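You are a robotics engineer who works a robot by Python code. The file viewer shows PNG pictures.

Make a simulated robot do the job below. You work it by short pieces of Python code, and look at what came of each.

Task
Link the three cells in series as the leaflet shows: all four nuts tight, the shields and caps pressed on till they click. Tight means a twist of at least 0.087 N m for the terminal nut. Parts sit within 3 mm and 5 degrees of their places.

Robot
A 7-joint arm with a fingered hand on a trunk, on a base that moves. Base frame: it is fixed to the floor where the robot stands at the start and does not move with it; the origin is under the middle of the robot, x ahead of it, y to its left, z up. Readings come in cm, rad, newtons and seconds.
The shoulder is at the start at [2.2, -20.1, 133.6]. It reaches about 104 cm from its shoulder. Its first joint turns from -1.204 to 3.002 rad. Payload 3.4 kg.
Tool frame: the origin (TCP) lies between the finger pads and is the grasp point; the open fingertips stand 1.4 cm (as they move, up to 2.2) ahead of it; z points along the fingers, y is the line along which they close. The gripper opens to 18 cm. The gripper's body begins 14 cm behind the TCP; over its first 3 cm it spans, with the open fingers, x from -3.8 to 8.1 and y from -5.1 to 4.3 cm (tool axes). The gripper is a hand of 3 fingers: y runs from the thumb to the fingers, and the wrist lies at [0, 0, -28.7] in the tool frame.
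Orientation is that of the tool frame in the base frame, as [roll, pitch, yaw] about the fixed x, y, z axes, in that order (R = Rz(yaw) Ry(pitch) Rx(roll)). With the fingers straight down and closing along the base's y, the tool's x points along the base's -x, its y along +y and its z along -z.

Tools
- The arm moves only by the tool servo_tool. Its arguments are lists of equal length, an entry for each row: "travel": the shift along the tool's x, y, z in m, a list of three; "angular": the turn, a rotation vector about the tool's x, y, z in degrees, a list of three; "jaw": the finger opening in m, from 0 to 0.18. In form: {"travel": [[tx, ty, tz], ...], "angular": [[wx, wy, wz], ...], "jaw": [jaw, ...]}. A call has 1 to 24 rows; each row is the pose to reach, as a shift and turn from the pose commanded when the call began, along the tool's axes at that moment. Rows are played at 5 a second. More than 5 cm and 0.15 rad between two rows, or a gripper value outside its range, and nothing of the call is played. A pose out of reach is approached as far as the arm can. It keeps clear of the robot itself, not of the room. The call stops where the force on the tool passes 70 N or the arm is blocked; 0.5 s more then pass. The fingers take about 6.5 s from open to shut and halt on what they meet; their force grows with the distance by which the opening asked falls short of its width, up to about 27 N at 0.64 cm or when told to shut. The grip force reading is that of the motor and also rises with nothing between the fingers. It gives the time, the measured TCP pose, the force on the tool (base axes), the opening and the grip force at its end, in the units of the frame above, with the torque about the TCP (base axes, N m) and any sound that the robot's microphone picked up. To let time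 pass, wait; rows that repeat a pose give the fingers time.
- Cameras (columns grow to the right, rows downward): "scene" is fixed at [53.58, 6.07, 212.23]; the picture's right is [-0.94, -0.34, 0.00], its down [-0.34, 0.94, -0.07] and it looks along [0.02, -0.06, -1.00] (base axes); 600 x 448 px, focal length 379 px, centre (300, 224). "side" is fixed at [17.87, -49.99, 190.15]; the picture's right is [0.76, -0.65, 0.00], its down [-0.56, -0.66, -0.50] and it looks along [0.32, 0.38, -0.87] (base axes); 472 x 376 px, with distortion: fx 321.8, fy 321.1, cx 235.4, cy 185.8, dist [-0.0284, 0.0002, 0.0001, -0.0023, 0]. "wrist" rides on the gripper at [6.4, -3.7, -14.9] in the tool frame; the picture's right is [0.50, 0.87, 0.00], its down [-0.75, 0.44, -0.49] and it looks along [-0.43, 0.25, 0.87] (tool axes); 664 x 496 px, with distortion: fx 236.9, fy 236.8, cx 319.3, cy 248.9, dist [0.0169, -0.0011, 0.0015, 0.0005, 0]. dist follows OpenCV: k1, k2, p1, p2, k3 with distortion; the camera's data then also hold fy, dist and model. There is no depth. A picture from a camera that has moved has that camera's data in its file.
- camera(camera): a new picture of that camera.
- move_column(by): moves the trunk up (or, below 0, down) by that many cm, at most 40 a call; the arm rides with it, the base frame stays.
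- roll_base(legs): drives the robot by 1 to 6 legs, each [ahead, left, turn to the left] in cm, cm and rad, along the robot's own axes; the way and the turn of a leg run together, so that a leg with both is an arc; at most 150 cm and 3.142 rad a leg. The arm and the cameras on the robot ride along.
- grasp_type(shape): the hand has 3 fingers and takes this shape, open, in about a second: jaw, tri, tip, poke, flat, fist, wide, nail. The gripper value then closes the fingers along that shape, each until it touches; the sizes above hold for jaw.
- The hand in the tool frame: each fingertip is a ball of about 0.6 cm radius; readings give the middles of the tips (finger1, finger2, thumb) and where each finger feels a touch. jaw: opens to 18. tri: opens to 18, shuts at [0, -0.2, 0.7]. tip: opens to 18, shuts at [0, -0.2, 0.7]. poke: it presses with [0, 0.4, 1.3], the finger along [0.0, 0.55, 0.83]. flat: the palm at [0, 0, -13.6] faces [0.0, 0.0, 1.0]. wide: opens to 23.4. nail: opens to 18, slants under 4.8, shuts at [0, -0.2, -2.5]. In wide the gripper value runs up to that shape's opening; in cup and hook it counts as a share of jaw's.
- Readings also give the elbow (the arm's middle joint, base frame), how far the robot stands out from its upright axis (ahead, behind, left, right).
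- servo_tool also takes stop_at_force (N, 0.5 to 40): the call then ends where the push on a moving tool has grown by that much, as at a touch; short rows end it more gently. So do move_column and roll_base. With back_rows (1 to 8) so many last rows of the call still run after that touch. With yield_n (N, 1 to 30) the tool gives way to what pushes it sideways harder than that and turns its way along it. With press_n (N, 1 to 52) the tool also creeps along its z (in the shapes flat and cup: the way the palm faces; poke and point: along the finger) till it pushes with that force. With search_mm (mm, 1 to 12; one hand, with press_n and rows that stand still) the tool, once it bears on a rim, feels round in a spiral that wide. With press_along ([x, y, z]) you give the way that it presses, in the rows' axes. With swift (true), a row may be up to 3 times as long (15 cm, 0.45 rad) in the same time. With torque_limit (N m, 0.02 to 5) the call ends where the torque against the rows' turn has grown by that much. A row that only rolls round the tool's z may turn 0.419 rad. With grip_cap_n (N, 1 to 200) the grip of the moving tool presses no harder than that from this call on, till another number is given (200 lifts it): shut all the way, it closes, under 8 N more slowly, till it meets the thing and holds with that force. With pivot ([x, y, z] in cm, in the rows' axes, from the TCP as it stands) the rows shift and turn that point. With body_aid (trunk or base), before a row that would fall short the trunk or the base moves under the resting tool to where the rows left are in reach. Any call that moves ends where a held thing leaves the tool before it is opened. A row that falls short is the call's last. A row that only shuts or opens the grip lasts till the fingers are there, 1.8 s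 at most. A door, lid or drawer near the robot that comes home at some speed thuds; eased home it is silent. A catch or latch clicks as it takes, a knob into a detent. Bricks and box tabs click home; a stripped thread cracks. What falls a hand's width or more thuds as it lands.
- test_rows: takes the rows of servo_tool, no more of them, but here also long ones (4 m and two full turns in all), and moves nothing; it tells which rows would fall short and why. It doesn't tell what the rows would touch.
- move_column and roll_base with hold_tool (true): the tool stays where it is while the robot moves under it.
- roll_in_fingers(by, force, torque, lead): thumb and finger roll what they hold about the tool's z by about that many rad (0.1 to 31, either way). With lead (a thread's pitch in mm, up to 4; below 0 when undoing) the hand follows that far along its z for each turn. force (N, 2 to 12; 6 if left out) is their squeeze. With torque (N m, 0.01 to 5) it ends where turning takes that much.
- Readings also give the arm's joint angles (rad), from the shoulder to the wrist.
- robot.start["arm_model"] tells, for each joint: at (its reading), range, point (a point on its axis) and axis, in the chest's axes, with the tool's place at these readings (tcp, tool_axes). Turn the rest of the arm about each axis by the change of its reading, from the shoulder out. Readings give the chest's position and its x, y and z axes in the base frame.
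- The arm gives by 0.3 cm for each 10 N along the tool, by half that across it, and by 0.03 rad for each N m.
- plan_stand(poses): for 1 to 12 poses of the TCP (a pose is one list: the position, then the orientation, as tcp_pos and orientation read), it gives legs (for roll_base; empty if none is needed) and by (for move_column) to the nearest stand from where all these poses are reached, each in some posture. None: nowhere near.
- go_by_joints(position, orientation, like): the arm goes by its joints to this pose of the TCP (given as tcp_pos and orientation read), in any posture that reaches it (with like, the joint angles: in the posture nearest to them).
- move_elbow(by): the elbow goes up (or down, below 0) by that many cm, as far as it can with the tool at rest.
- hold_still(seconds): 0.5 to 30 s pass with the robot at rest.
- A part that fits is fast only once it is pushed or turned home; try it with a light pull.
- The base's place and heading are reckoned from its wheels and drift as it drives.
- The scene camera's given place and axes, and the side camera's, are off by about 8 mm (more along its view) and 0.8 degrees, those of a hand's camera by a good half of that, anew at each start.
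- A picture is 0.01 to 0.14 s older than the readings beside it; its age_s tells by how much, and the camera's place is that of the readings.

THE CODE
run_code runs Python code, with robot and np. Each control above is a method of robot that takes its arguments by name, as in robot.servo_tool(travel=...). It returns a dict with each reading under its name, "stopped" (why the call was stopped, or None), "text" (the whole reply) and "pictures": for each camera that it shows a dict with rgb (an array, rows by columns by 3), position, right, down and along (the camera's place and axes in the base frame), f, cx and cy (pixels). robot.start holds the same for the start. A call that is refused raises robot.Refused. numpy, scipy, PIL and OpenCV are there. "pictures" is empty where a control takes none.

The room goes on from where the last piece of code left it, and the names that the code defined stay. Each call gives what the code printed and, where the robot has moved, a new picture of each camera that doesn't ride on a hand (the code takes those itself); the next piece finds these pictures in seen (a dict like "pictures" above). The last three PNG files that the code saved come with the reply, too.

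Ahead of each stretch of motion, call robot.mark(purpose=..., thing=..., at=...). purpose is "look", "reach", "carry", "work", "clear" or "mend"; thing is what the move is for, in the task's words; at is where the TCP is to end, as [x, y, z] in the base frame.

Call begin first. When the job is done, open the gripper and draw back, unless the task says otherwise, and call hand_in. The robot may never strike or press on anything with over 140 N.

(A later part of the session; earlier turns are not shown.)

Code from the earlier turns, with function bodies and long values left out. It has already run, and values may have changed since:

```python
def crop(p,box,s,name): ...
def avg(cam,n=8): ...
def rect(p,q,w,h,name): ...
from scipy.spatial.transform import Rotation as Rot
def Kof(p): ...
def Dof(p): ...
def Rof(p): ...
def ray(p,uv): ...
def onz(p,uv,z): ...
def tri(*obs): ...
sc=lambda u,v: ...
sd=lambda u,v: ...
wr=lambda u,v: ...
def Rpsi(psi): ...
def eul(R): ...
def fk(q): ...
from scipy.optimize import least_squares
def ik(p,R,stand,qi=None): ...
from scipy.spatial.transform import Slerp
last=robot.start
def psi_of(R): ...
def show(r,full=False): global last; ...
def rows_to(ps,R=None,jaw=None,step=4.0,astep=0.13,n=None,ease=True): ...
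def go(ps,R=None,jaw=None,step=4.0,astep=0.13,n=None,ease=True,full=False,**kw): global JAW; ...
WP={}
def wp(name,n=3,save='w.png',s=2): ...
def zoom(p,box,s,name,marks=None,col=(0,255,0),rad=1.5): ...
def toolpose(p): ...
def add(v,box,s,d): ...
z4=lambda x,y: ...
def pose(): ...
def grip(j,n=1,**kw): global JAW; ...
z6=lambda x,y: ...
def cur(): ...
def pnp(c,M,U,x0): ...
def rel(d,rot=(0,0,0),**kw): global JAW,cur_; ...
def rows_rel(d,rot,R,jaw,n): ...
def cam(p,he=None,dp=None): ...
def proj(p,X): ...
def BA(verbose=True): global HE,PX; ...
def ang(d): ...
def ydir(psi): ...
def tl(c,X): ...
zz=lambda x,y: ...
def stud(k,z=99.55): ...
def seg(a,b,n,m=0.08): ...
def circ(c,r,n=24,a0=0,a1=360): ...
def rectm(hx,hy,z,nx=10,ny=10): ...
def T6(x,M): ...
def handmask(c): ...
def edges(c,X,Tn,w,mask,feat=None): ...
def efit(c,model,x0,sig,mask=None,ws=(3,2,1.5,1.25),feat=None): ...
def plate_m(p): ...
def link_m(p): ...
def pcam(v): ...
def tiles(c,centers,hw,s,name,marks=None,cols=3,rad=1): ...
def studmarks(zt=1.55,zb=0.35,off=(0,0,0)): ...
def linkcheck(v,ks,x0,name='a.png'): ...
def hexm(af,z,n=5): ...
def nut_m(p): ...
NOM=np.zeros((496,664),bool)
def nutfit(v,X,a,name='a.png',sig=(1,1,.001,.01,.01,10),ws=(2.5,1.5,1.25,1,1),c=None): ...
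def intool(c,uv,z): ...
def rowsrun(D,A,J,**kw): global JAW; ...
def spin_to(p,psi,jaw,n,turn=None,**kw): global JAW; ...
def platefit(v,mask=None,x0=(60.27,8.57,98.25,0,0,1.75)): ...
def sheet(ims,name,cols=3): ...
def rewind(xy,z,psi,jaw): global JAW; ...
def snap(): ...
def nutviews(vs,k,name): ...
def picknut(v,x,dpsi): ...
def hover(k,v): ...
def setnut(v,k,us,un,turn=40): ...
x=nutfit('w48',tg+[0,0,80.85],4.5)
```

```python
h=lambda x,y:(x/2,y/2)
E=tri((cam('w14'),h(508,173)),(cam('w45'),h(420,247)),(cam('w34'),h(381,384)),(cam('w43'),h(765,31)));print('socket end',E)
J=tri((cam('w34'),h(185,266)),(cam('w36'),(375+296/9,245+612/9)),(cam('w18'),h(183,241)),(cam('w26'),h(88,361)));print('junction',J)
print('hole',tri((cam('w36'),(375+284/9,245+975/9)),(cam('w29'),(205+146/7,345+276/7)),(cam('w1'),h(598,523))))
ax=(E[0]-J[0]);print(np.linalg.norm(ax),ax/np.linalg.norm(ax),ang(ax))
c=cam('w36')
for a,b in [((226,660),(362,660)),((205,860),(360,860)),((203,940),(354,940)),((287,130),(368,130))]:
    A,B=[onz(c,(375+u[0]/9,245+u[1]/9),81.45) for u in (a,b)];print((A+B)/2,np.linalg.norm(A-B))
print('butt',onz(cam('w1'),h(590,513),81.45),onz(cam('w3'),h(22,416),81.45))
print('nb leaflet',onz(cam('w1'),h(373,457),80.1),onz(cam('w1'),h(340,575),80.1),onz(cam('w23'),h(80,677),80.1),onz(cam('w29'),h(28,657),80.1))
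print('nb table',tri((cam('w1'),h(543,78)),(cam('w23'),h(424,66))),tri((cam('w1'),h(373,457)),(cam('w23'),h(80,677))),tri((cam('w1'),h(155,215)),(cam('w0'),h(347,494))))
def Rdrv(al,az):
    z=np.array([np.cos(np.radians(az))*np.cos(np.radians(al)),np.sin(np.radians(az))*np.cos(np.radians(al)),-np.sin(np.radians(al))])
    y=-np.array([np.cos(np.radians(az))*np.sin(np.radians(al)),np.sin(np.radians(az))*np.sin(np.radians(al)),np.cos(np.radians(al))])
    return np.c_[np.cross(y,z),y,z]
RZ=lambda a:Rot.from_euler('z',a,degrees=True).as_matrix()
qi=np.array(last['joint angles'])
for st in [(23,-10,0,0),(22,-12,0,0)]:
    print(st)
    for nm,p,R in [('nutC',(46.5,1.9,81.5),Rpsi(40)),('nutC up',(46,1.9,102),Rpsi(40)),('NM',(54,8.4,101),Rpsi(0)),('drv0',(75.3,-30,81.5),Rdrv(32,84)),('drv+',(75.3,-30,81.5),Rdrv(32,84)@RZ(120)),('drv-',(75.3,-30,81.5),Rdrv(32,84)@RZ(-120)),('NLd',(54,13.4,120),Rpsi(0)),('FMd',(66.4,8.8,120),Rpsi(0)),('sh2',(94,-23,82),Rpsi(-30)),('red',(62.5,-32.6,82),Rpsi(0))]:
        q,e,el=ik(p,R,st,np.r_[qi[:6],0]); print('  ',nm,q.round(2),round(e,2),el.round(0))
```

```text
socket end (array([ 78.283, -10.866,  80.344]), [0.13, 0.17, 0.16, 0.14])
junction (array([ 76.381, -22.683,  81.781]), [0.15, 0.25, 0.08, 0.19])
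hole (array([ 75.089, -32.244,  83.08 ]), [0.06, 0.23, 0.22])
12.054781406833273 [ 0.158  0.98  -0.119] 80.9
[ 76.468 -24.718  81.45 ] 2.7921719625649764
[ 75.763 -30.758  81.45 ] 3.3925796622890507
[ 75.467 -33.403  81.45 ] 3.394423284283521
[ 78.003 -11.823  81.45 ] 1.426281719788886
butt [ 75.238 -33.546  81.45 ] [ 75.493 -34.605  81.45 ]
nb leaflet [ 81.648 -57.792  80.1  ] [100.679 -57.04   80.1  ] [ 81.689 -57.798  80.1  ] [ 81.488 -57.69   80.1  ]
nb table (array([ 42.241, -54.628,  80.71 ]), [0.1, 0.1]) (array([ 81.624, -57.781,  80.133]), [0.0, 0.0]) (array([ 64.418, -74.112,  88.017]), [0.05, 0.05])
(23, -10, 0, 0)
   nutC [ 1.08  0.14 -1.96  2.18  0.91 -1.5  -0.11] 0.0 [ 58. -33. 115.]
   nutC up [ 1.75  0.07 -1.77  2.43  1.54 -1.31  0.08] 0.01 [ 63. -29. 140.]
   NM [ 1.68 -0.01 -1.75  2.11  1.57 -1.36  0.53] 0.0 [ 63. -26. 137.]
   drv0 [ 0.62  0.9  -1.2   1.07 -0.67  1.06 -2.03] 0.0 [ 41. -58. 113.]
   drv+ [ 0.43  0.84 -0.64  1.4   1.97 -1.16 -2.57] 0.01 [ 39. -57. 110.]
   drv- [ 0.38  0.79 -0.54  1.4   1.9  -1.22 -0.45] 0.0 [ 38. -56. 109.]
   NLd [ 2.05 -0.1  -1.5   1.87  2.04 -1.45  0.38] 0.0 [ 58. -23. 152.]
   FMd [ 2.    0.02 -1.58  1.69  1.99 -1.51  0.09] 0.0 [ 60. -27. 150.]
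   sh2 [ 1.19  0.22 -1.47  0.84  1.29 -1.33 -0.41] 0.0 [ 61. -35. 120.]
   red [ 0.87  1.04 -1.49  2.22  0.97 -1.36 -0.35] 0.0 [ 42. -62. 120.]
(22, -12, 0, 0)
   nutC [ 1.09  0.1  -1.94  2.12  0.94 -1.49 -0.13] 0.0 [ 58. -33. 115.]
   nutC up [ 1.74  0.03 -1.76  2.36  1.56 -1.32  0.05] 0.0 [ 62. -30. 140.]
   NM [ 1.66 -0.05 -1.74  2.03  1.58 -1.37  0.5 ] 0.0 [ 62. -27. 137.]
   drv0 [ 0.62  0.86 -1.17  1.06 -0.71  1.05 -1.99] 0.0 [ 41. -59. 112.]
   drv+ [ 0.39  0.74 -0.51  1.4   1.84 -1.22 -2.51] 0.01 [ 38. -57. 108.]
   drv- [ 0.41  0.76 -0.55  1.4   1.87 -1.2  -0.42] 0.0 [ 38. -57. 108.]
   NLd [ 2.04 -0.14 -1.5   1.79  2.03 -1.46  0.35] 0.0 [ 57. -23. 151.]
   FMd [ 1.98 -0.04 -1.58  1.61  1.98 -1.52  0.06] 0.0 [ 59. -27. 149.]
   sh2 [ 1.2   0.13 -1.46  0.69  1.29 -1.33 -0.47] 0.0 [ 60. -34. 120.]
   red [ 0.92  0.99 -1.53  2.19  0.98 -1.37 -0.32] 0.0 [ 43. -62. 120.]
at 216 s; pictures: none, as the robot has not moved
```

```python
tg=np.array([46.48,1.91,0])
robot.mark(purpose='reach',thing='terminal nut',at=(tg+[0,0,81.5]).tolist())
r=show(robot.roll_base(legs=[[5.8,-28,0]]),True); pose(); wp('w51',save='a.png')
c=cam('w51');zoom(c,(0,0,664,496),2,'a.png',proj(c,[[46.48,1.91,80.85],PX['g1']+[0,0,.2],PX['g4']+[0,0,.2],PX['bNR']+[0,0,.2],stud('NR',99.83),stud('FL',99.83),stud('NM',99.83),E[0],J[0]]),rad=2)
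print(robot.test_rows(**rows_to([[52,-9,104.5],[46,-1,103],[45.3,1.5,97]],Rpsi(40),step=3))['text'])
```

```text
time: 218.2
tcp_pos: [59.77, -14.57, 105.06]
orientation: [-3.141, -0.002, 1.753]
ft_force: [-0.6, 0.1, 0.4]
torque: [0.0, 0.01, -0.01]
gripper_width: 1.57
grasp_force: 0.1
shape: tip
fingertips: [[1.22, 0.55, 0.68], [-1.18, 0.68, 0.7], [-0.01, -1.42, 0.67]]
joint angles: [1.377, 0.627, -1.372, 2.436, 1.525, -1.749, 1.611]
elbow: [57.52, -50.35, 127.9]
trunk travel left (down, up): [-44.4, 9.8]
robot x, y, heading: [22.53, -10.45, 0.004]
stands out: [42.0, 28.9, 25.7, 47.8]
chest position: [23.22, -10.85, 133.81]
chest axes: [[1.0, 0.0016, -0.008], [-0.0015, 1.0, 0.0037], [0.0081, -0.0037, 1.0]]
pose [ 59.7   -14.604 105.033] [ -0.079   0.107 -79.58 ]
every row is in reach
fingertips at the last pose, as now bent (base frame): [[44.0, 1.3, 96.3], [45.8, 2.9, 96.3], [46.2, 0.5, 96.3]]
at 218 s; pictures: scene, side, a.png
```

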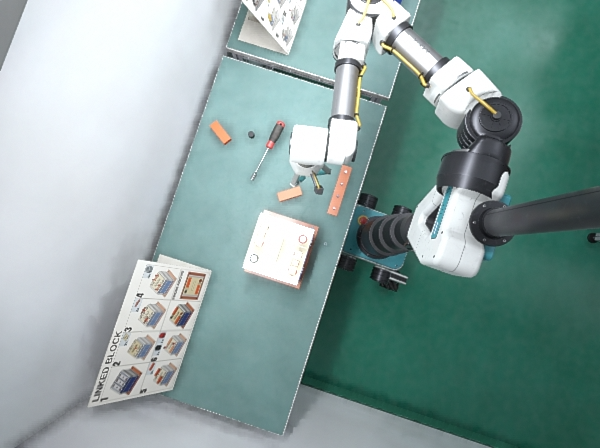

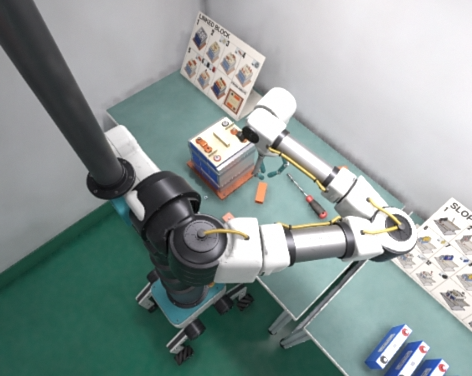

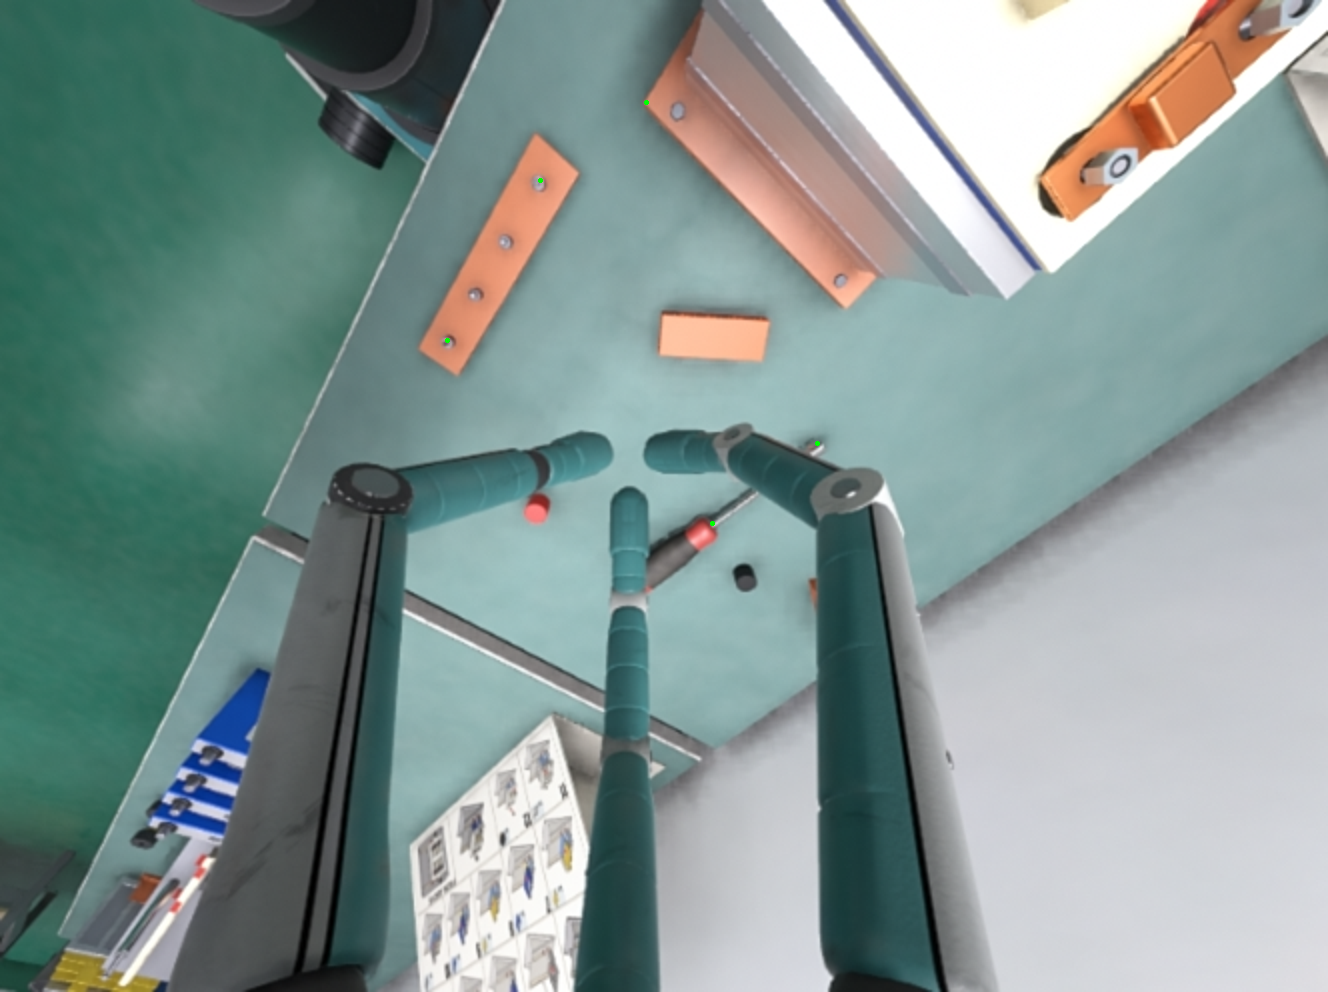

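```python
r=go([[53,-9,104.5],[47,-1.5,103],[45.0,1.5,99]],Rpsi(40),0.019,step=3,astep=0.135); t,_=pose()
if not r['stopped'] and np.linalg.norm(t-[45,1.5,99])<0.6:
    r=go([[45.0,1.6,92],[46.1,1.85,85]],Rpsi(39),step=1.8); pose(); wp('w52',save='b.png')
    x=nutfit('w52',tg+[0,0,80.85],25,ws=(4,2.5,1.5,1.25,1,1))
```

```text
time: 224.7 | tcp_pos: [45.14, 1.6, 98.9] | orientation: [3.138, 0.0, -2.448] | ft_force: [-0.3, 0.7, -0.3] | torque: [-0.01, 0.0, -0.01] | gripper_width: 1.99 | grasp_force: 0.0 | fingertips: [[1.35, 0.83, 0.68], [-1.36, 0.77, 0.75], [0.04, -1.55, 0.75]] | joint angles: [2.251, -0.201, -2.098, 2.433, 1.599, -0.658, 0.169] | joints allow a turn about the tool's z of: [2.967, -3.142]
pose [45.076  1.623 98.934] [ 0.164 -0.023 39.74 ]
time: 227.3 | tcp_pos: [46.12, 1.81, 85.03] | orientation: [-3.137, 0.0, -2.457] | ft_force: [-0.8, -0.3, 0.0] | torque: [0.03, -0.01, -0.01] | gripper_width: 1.99 | grasp_force: 0.2 | fingertips: [[1.35, 0.83, 0.68], [-1.36, 0.77, 0.75], [0.04, -1.55, 0.75]] | joint angles: [1.646, -0.122, -2.269, 2.251, 1.134, -0.998, 0.227] | joints allow a turn about the tool's z of: [3.316, -3.491]
pose [46.126  1.879 85.043] [-0.278 -0.045 39.264]
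fit [46.379  1.743 80.85  -0.    -0.    23.513] n 48 med 0.07
in tool [-0.106 -0.245  4.194] turn -15.8
at 227 s; pictures: scene, side, b.png, a.png
```

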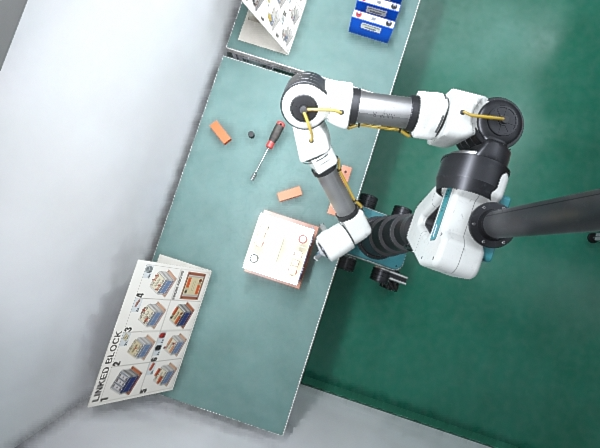

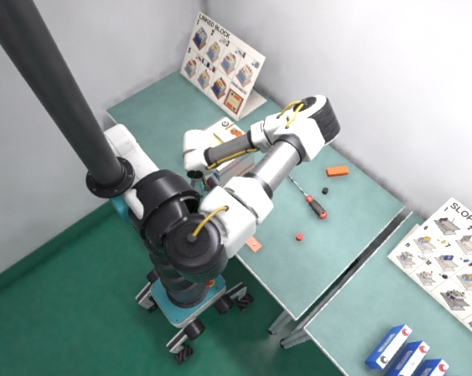

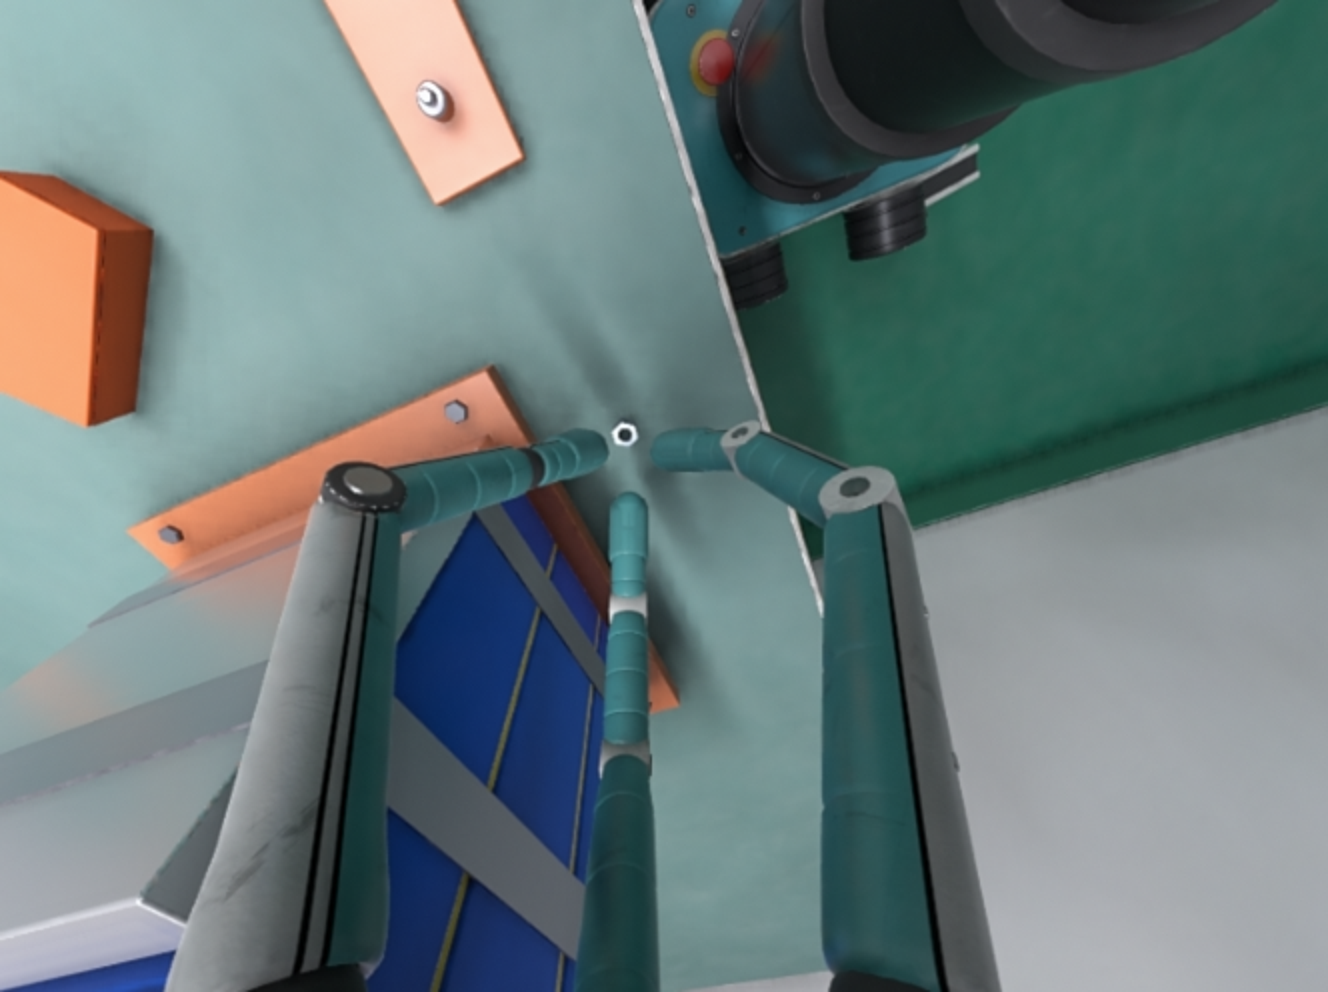

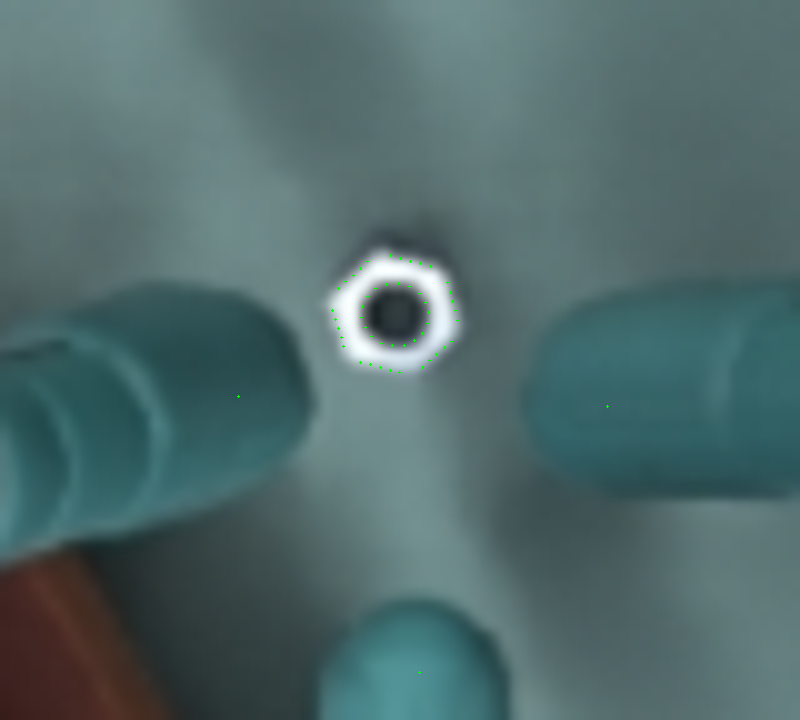

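```python
BC=np.array([60.13,8.45,0])
NEXT=stud('NM',100.7);picknut('w52',x,-6)
```

```text
time: 230.1 | tcp_pos: [46.19, 1.69, 81.42] | orientation: [3.14, -0.002, -2.562] | ft_force: [0.0, 1.0, 1.0] | torque: [0.01, -0.05, -0.03] | gripper_width: 1.74 | grasp_force: 0.0 | fingertips: [[1.28, 0.66, 0.73], [-1.26, 0.75, 0.74], [0.03, -1.45, 0.68]] | touch: [-, [-1.3, 0.65, 1.45], -] | joint angles: [1.534, -0.098, -2.306, 2.19, 1.056, -1.026, 0.304] | joints allow a turn about the tool's z of: [3.491, -3.491] | stopped in row 8: the force on the tool changed by as much as was asked; the commanded pose now lies on the row's line, as far along as the tool got
pose [46.232  1.599 81.408] [ 0.014  0.078 33.216]
fit [46.445  1.616 80.85   0.    -0.    24.963] n 48 med 0.09
in tool [-0.188 -0.102  0.558] turn -8.3
time: 231.6 | tcp_pos: [46.3, 1.57, 81.52] | orientation: [-3.138, -0.004, -2.562] | ft_force: [-0.2, -0.5, 1.4] | torque: [-0.02, -0.02, 0.0] | gripper_width: 0.76 | grasp_force: 5.1 | fingertips: [[0.68, 0.36, 0.72], [-0.97, 0.52, 0.68], [0.02, -1.0, 0.69]] | touch: [[0.4, 0.2, 0.69], [-0.57, 0.33, 0.68], [-0.01, -0.37, 0.71]] | joint angles: [1.536, -0.099, -2.307, 2.19, 1.059, -1.03, 0.304] | joints allow a turn about the tool's z of: [3.491, -3.491]
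time: 233.1 | tcp_pos: [46.18, 1.51, 84.1] | orientation: [-3.138, -0.004, -2.562] | ft_force: [0.0, 0.5, 0.4] | torque: [0.0, 0.03, -0.01] | gripper_width: 0.76 | grasp_force: 5.2 | fingertips: [[0.68, 0.36, 0.72], [-0.97, 0.52, 0.68], [0.02, -1.0, 0.69]] | touch: [[0.39, 0.21, 0.71], [-0.51, 0.23, 0.64], [-0.04, -0.4, 0.7]] | joint angles: [1.581, -0.089, -2.26, 2.239, 1.107, -1.051, 0.304] | joints allow a turn about the tool's z of: [3.316, -3.491]
at 233 s; pictures: scene, side, a.png
```

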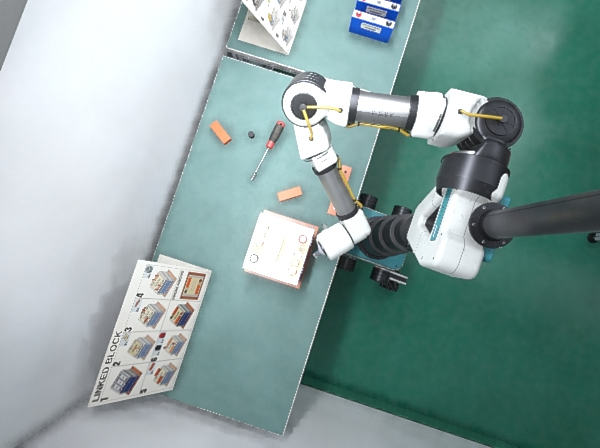

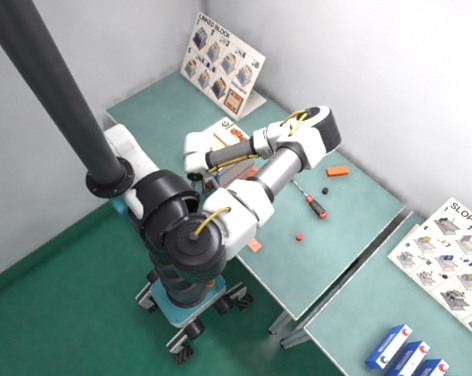

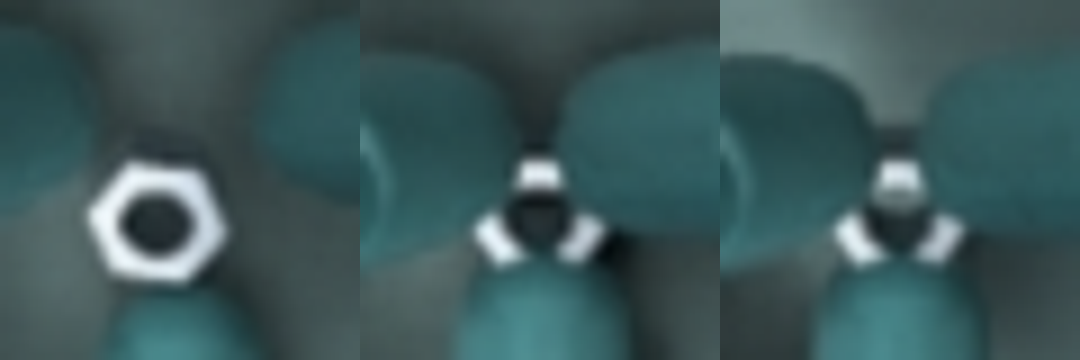

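```python
r=go([[45.3,1.5,90],[45.5,2,102]],Rpsi(36),step=2.8)
if not r['stopped']:
    go([[47.5,4,104.3],[52,7.3,104.3],stud('NM',102.9)],Rpsi(17),step=2.2);hover('NM','w53')
```

```text
time: 235.4 | tcp_pos: [45.66, 2.08, 101.99] | orientation: [3.141, 0.005, -2.515] | ft_force: [-0.5, -0.2, 0.2] | torque: [0.01, 0.01, -0.01] | gripper_width: 0.77 | grasp_force: 5.3 | fingertips: [[0.68, 0.36, 0.72], [-0.97, 0.52, 0.68], [0.02, -1.0, 0.69]] | touch: [[0.4, 0.16, 0.7], [-0.48, 0.23, 0.63], [0.04, -0.46, 0.74]] | joint angles: [1.897, 0.007, -1.848, 2.428, 1.576, -1.155, 0.178] | joints allow a turn about the tool's z of: [2.793, -3.142]
time: 237.5 | tcp_pos: [54.14, 8.31, 102.93] | orientation: [-3.139, 0.002, -2.843] | ft_force: [-0.2, 0.5, 1.0] | torque: [0.02, 0.0, -0.02] | gripper_width: 0.77 | grasp_force: 5.2 | fingertips: [[0.68, 0.36, 0.72], [-0.97, 0.52, 0.68], [0.02, -1.0, 0.69]] | touch: [[0.43, 0.22, 0.57], [-0.48, 0.28, 0.69], [-0.01, -0.4, 0.68]] | joint angles: [1.885, -0.056, -1.829, 2.101, 1.709, -1.189, 0.222] | joints allow a turn about the tool's z of: [3.142, -3.142]
pose [ 54.159   8.29  102.934] [-0.139 -0.152 17.147]
fit [60.191  8.483 98.431  0.112  0.272  1.954] n 105 med 0.17
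stud [0.098 0.046 2.893] [[316.396 223.18 ]] axis px [[314.89  236.174]]
at 237 s; pictures: scene, side, c.png
```

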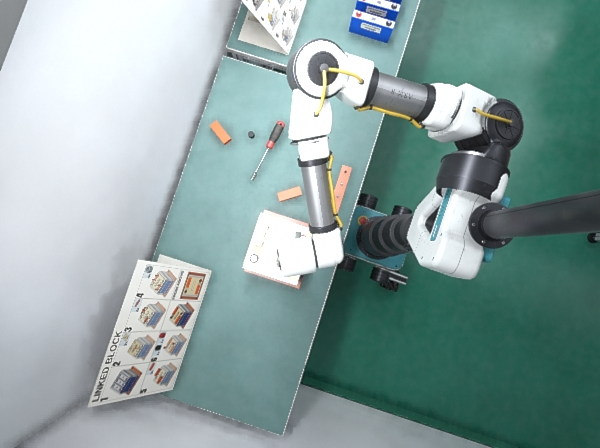

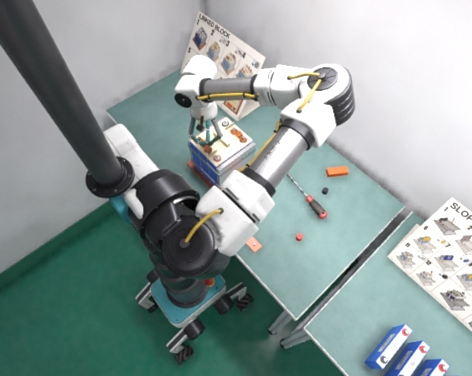

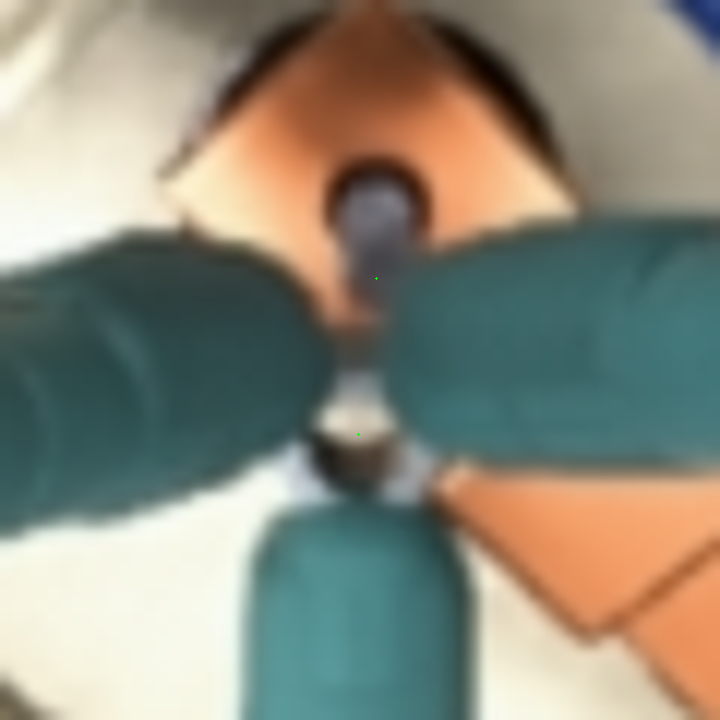

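```python
ok=setnut('w53','NM',(316.7,222.9),(314.7,237.2),turn=32)
if ok:
    robot.mark(purpose='clear',thing='terminal nut',at=stud('NM',105).tolist())
    rel([[0,0,0],[0,0,0.1],[0,0,0.7],[0,0,2],[1,-1,4.3]],jaw=0.015);wp('w54',save=None);zoom(WP['w54'],(190,150,400,350),5,'c.png');platefit('w54',x0=(60.17,8.45,98.3,0,0,1.9))
```

```text
[-0.082  0.03   0.63 ] [0.051 0.099 3.104] [-0.139  0.023 -2.474]
time: 239.8 | tcp_pos: [53.93, 8.32, 100.68] | orientation: [-3.141, 0.001, -2.843] | ft_force: [1.7, 0.4, 0.0] | torque: [0.0, -0.05, 0.0] | gripper_width: 0.79 | grasp_force: 5.2 | fingertips: [[0.64, 0.4, 0.68], [-0.97, 0.53, 0.75], [0.02, -1.0, 0.69]] | touch: [[0.46, 0.19, 0.74], [-0.6, 0.35, 0.71], [0.03, -0.51, 0.69]] | joint angles: [1.852, -0.066, -1.869, 2.101, 1.658, -1.166, 0.241] | joints allow a turn about the tool's z of: [2.793, -3.142] | stopped in row 9: the force on the tool changed by as much as was asked; the commanded pose now lies on the row's line, as far along as the tool got
pose [ 53.938   8.295 100.688] [-0.09  -0.078 17.15 ]
time: 241.3 | tcp_pos: [53.97, 8.37, 100.61] | orientation: [3.139, -0.001, 2.88] | ft_force: [1.4, 1.3, 1.7] | torque: [0.04, -0.01, 0.04] | gripper_width: 0.8 | grasp_force: 5.1 | fingertips: [[0.76, 0.37, 0.66], [-0.88, 0.61, 0.74], [-0.09, -0.8, 0.68]] | touch: [[0.38, 0.14, 0.71], [-0.57, 0.39, 0.73], [-0.04, -0.38, 0.68]] | joint angles: [1.864, -0.068, -1.878, 2.103, 1.663, -1.148, 0.799] | joints allow a turn about the tool's z of: [2.269, -3.665]
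pose [ 53.981   8.342 100.582] [  0.148   0.029 -15.028]
time: 243.5 | tcp_pos: [55.03, 7.33, 104.99] | orientation: [3.139, -0.001, 2.885] | ft_force: [-0.1, 0.2, -0.4] | torque: [0.01, -0.04, 0.01] | gripper_width: 1.6 | grasp_force: 0.1 | fingertips: [[1.15, 0.69, 0.73], [-1.2, 0.69, 0.65], [-0.01, -1.39, 0.64]] | joint angles: [1.925, -0.016, -1.806, 2.114, 1.759, -1.19, 0.742] | joints allow a turn about the tool's z of: [2.793, -3.665]
fit [60.1    8.582 98.449  0.034  0.811  1.92 ] n 118 med 0.19
at 243 s; pictures: scene, side, a.png, c.png
```

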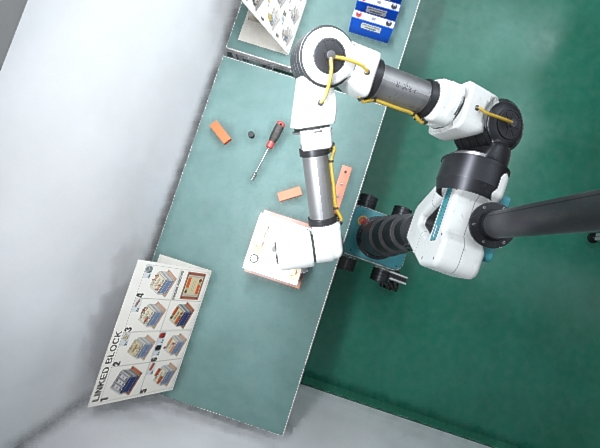

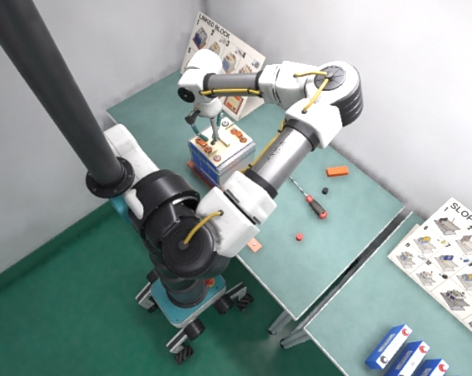

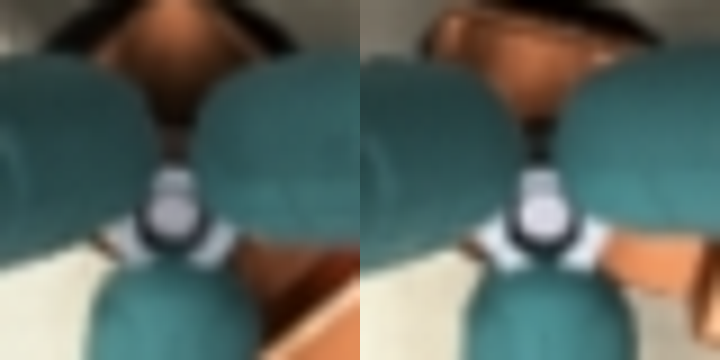

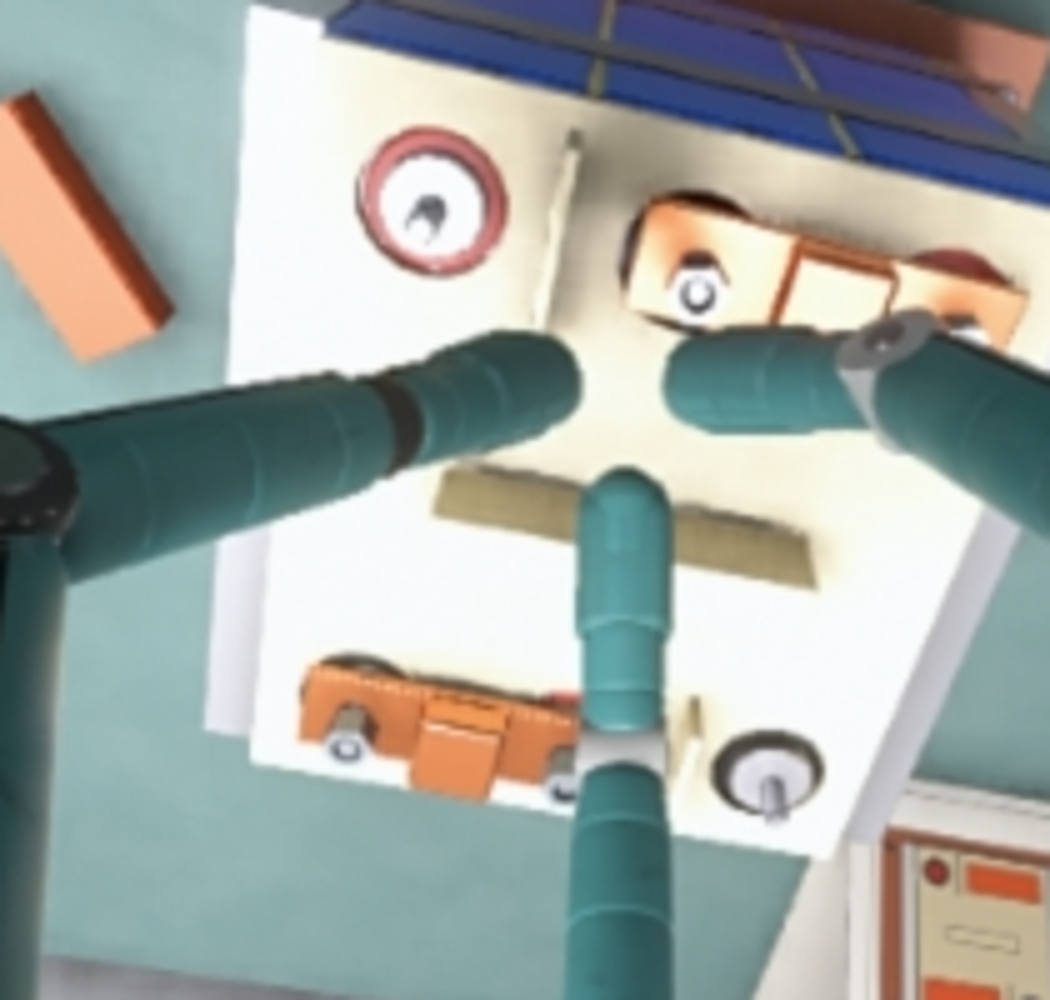

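```python
DE=np.array([78.15,-11.0,80.75]);DB=np.array([74.9,-33.9,81.9]);dax=(DE-DB)/np.linalg.norm(DE-DB)
Rg=Rdrv(26,ang(dax))@RZ(-120);Pg=DB+3.8*dax+[0,0,0.3]-0.7*Rg[:,2];pre=Pg-6*Rg[:,2]+[0,0,2.5];print(Pg,pre)
t,R=cur();Rm=Slerp([0,1],Rot.from_matrix([R,Rg]))(0.6).as_matrix()
print(robot.test_rows(**rows_to([[62,-6,104],[70,-25,98],pre],Rg,0.05,step=3.2))['text'])
robot.mark(purpose='reach',thing='nut driver',at=Pg.tolist())
r=go([[62,-6,104],[70,-25,98]],Rm,0.05,step=3.2,full=True);wp('w55',save='a.png')
if not r['stopped'] and r['elbow'][2]>105:
    r=go(pre,Rg,0.05,step=2,astep=0.08,full=True);pose();wp('w56',save='b.png')
```

```text
[ 75.345 -30.765  82.318] [ 74.585 -36.104  87.448]
every row is in reach
fingertips at the last pose, as now bent (base frame): [[74.5, -35.1, 88.6], [75.5, -36.2, 86.7], [73.2, -35.8, 86.7]]
time: 247.4
tcp_pos: [69.7, -25.25, 98.1]
orientation: [2.654, -0.489, 2.485]
ft_force: [0.4, 0.6, 0.1]
torque: [-0.02, 0.01, -0.01]
gripper_width: 5.03
grasp_force: 0.1
shape: tip
fingertips: [[2.72, 1.52, 0.66], [-2.62, 1.63, 0.84], [-0.04, -3.1, 0.6]]
joint angles: [1.625, 1.141, -1.901, 2.063, 2.014, -0.848, -0.136]
elbow: [43.78, -64.2, 133.76]
joints allow a turn about the tool's z of: [3.491, -2.793]
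trunk travel left (down, up): [-44.4, 9.8]
robot x, y, heading: [22.33, -10.1, 0.002]
stands out: [54.7, 28.9, 25.8, 62.3]
chest position: [23.26, -10.97, 133.95]
chest axes: [[1.0, 0.0016, -0.0076], [-0.0016, 1.0, 0.0052], [0.0076, -0.0052, 1.0]]
time: 249.8
tcp_pos: [74.59, -36.07, 87.46]
orientation: [2.333, -0.897, 2.358]
ft_force: [0.0, 0.2, 0.0]
torque: [0.01, 0.02, -0.01]
gripper_width: 5.04
grasp_force: 0.0
shape: tip
fingertips: [[2.72, 1.52, 0.66], [-2.62, 1.63, 0.84], [-0.04, -3.1, 0.6]]
joint angles: [0.965, 1.103, -1.442, 1.328, 2.697, -1.04, -0.833]
elbow: [41.86, -63.06, 122.3]
joints allow a turn about the tool's z of: [3.84, -2.269]
trunk travel left (down, up): [-44.4, 9.8]
robot x, y, heading: [22.33, -10.11, 0.002]
stands out: [57.5, 28.9, 25.8, 60.7]
chest position: [23.18, -11.1, 133.7]
chest axes: [[1.0, 0.0016, -0.0079], [-0.0016, 1.0, 0.0059], [0.0079, -0.0059, 1.0]]
pose [ 74.556 -36.013  87.444] [ 46.406  51.389 -44.825]
at 250 s; pictures: scene, side, a.png, b.png
```

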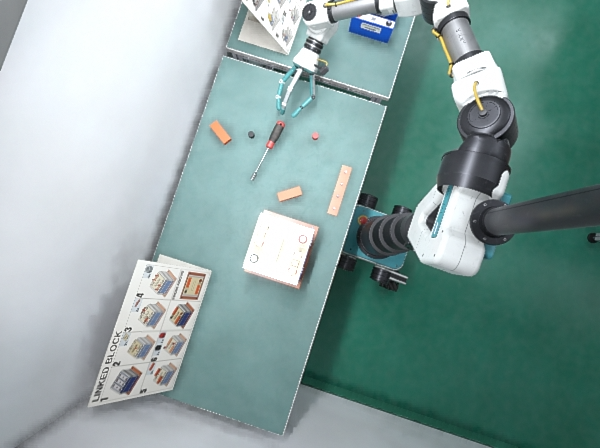

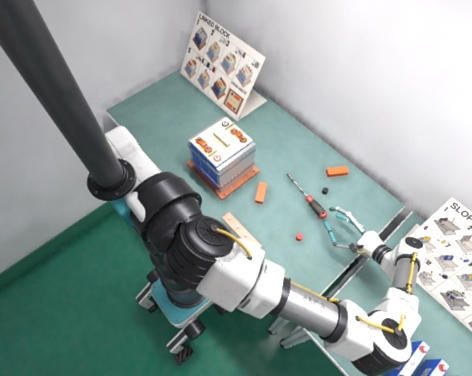

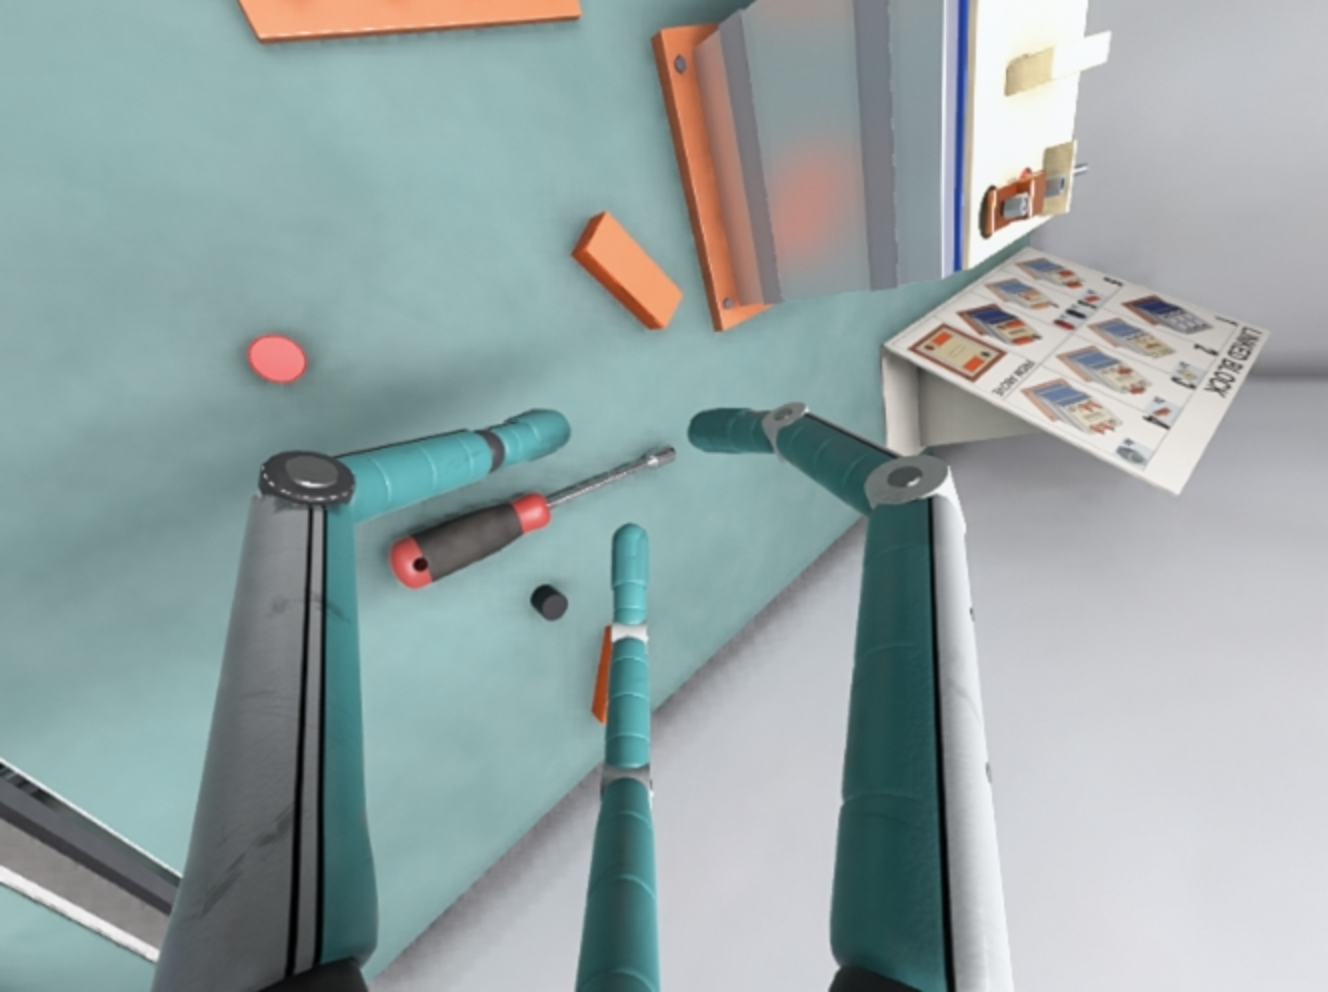

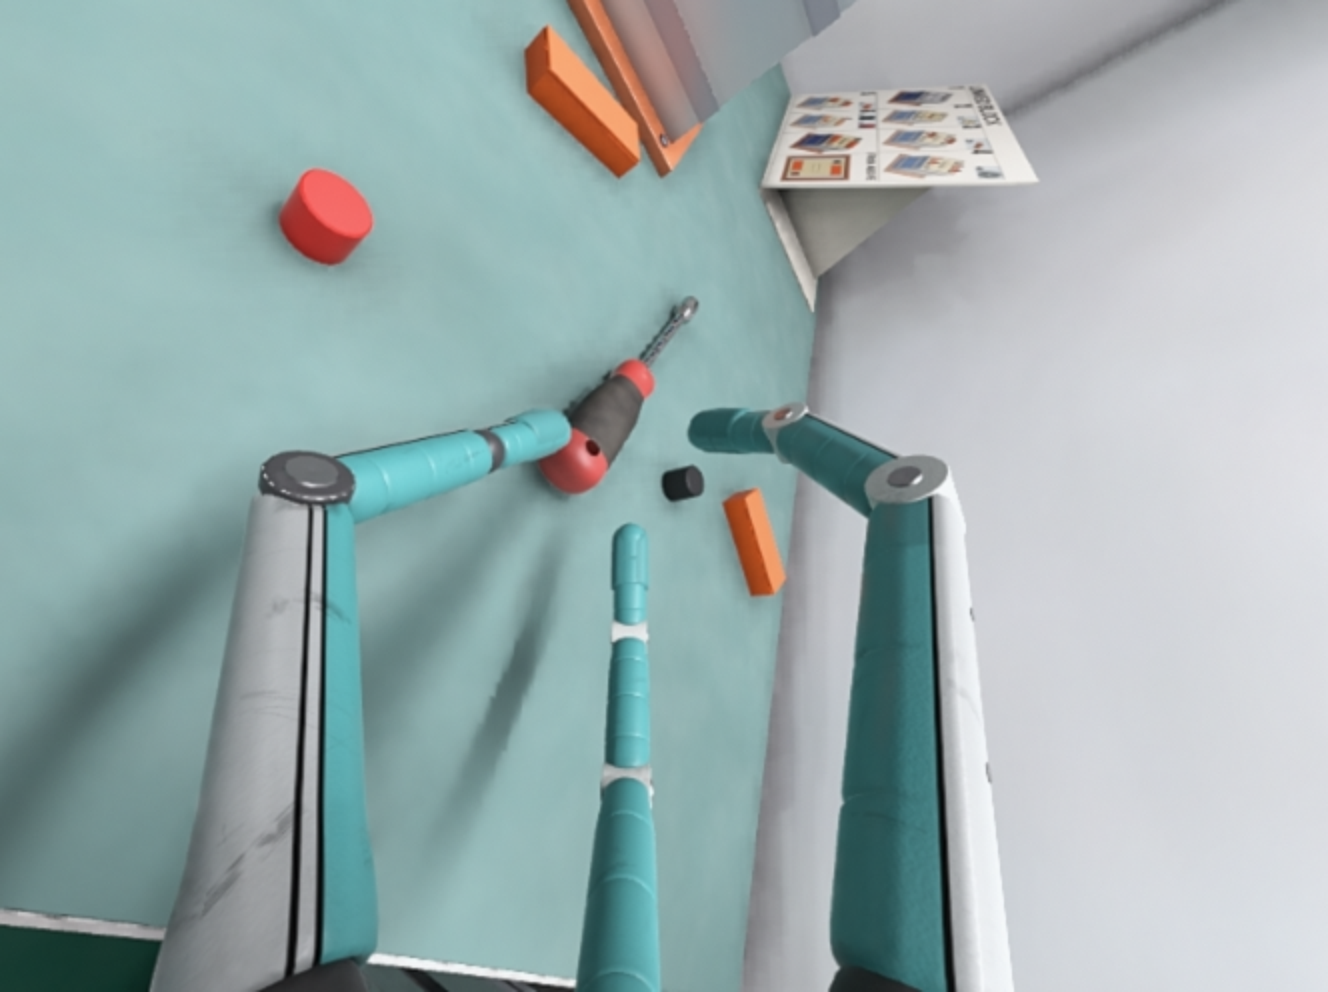

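```python
SS=np.array([0.3,0.8,1.3,1.8,3.5,5,6.5,8,9.5,11,12.8,13.3,13.8,15,16,17,18,19,20,21,21.7]);RR=np.array([.73]*4+[.32]*6+[1.35,1.38,1.35,1.35,1.5,1.6,1.68,1.68,1.68,1.68,1.62])
def sil(c,Ep,u,ss,rr):
    A=Ep+np.outer(ss,u);n=np.cross(u,A-c['position']);n/=np.linalg.norm(n,axis=1)[:,None]
    return np.vstack([A+n*rr[:,None],A-n*rr[:,None]])
def dfit(vs,E0,B0,fitr=False,ws=(4,3,2,1.5),masks=None,use=None):
    global RR
    u0=(B0-E0)/np.linalg.norm(B0-E0);a=np.cross(u0,[0.3,0.5,0.8]);a/=np.linalg.norm(a);b=np.cross(u0,a);cs=[cam(v) for v in vs]
    def un(x):
        E1=E0+x[0]*a+x[1]*b;B1=B0+x[2]*a+x[3]*b;return E1,(B1-E1)/np.linalg.norm(B1-E1),RR+(x[4:] if fitr else 0),B1
    x=np.zeros(4+(len(RR) if fitr else 0))
    for w in ws:
        E1,u,rr,_=un(x);ed=[edges(c,sil(c,E1,u,SS,rr),np.tile(u,(2*len(SS),1)),w,NOM) for c in cs]
        def f(x):
            E1,u,rr,_=un(x);return np.concatenate([((proj(c,sil(c,E1,u,SS,rr))-e)*n).sum(1)[ok]/0.4 for c,(e,n,ok) in zip(cs,ed)]+[x[:4]/0.5,x[4:]/0.06])
        x=least_squares(f,x,loss='cauchy').x
    return un(x)
E1,u,rr,B1=dfit(['w55','w56'],DE,DB,True);print(E1,B1,u,rr)
for v,box,s,n in (('w55',(185,210,350,305),7,'a.png'),('w56',(255,140,365,255),8,'b.png')):
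    c=cam(v);zoom(c,box,s,n,proj(c,np.vstack([sil(c,E1,u,SS,rr),E1,B1])))
print(tri((cam('w55'),h(420,564)),(cam('w56'),h(594,447))))
```

```text
[ 77.318 -10.832  81.751] [ 75.125 -33.919  82.16 ] [-0.095 -0.995  0.018] [0.459 0.779 0.438 0.523 0.389 0.307 0.286 0.306 0.371 0.326 1.385 1.417 1.378 1.358 1.511 1.615 1.642 1.628 1.631 1.578 1.552]
(array([ 75.117, -32.068,  83.222]), [0.05, 0.05])
at 250 s; pictures: a.png, b.png
```

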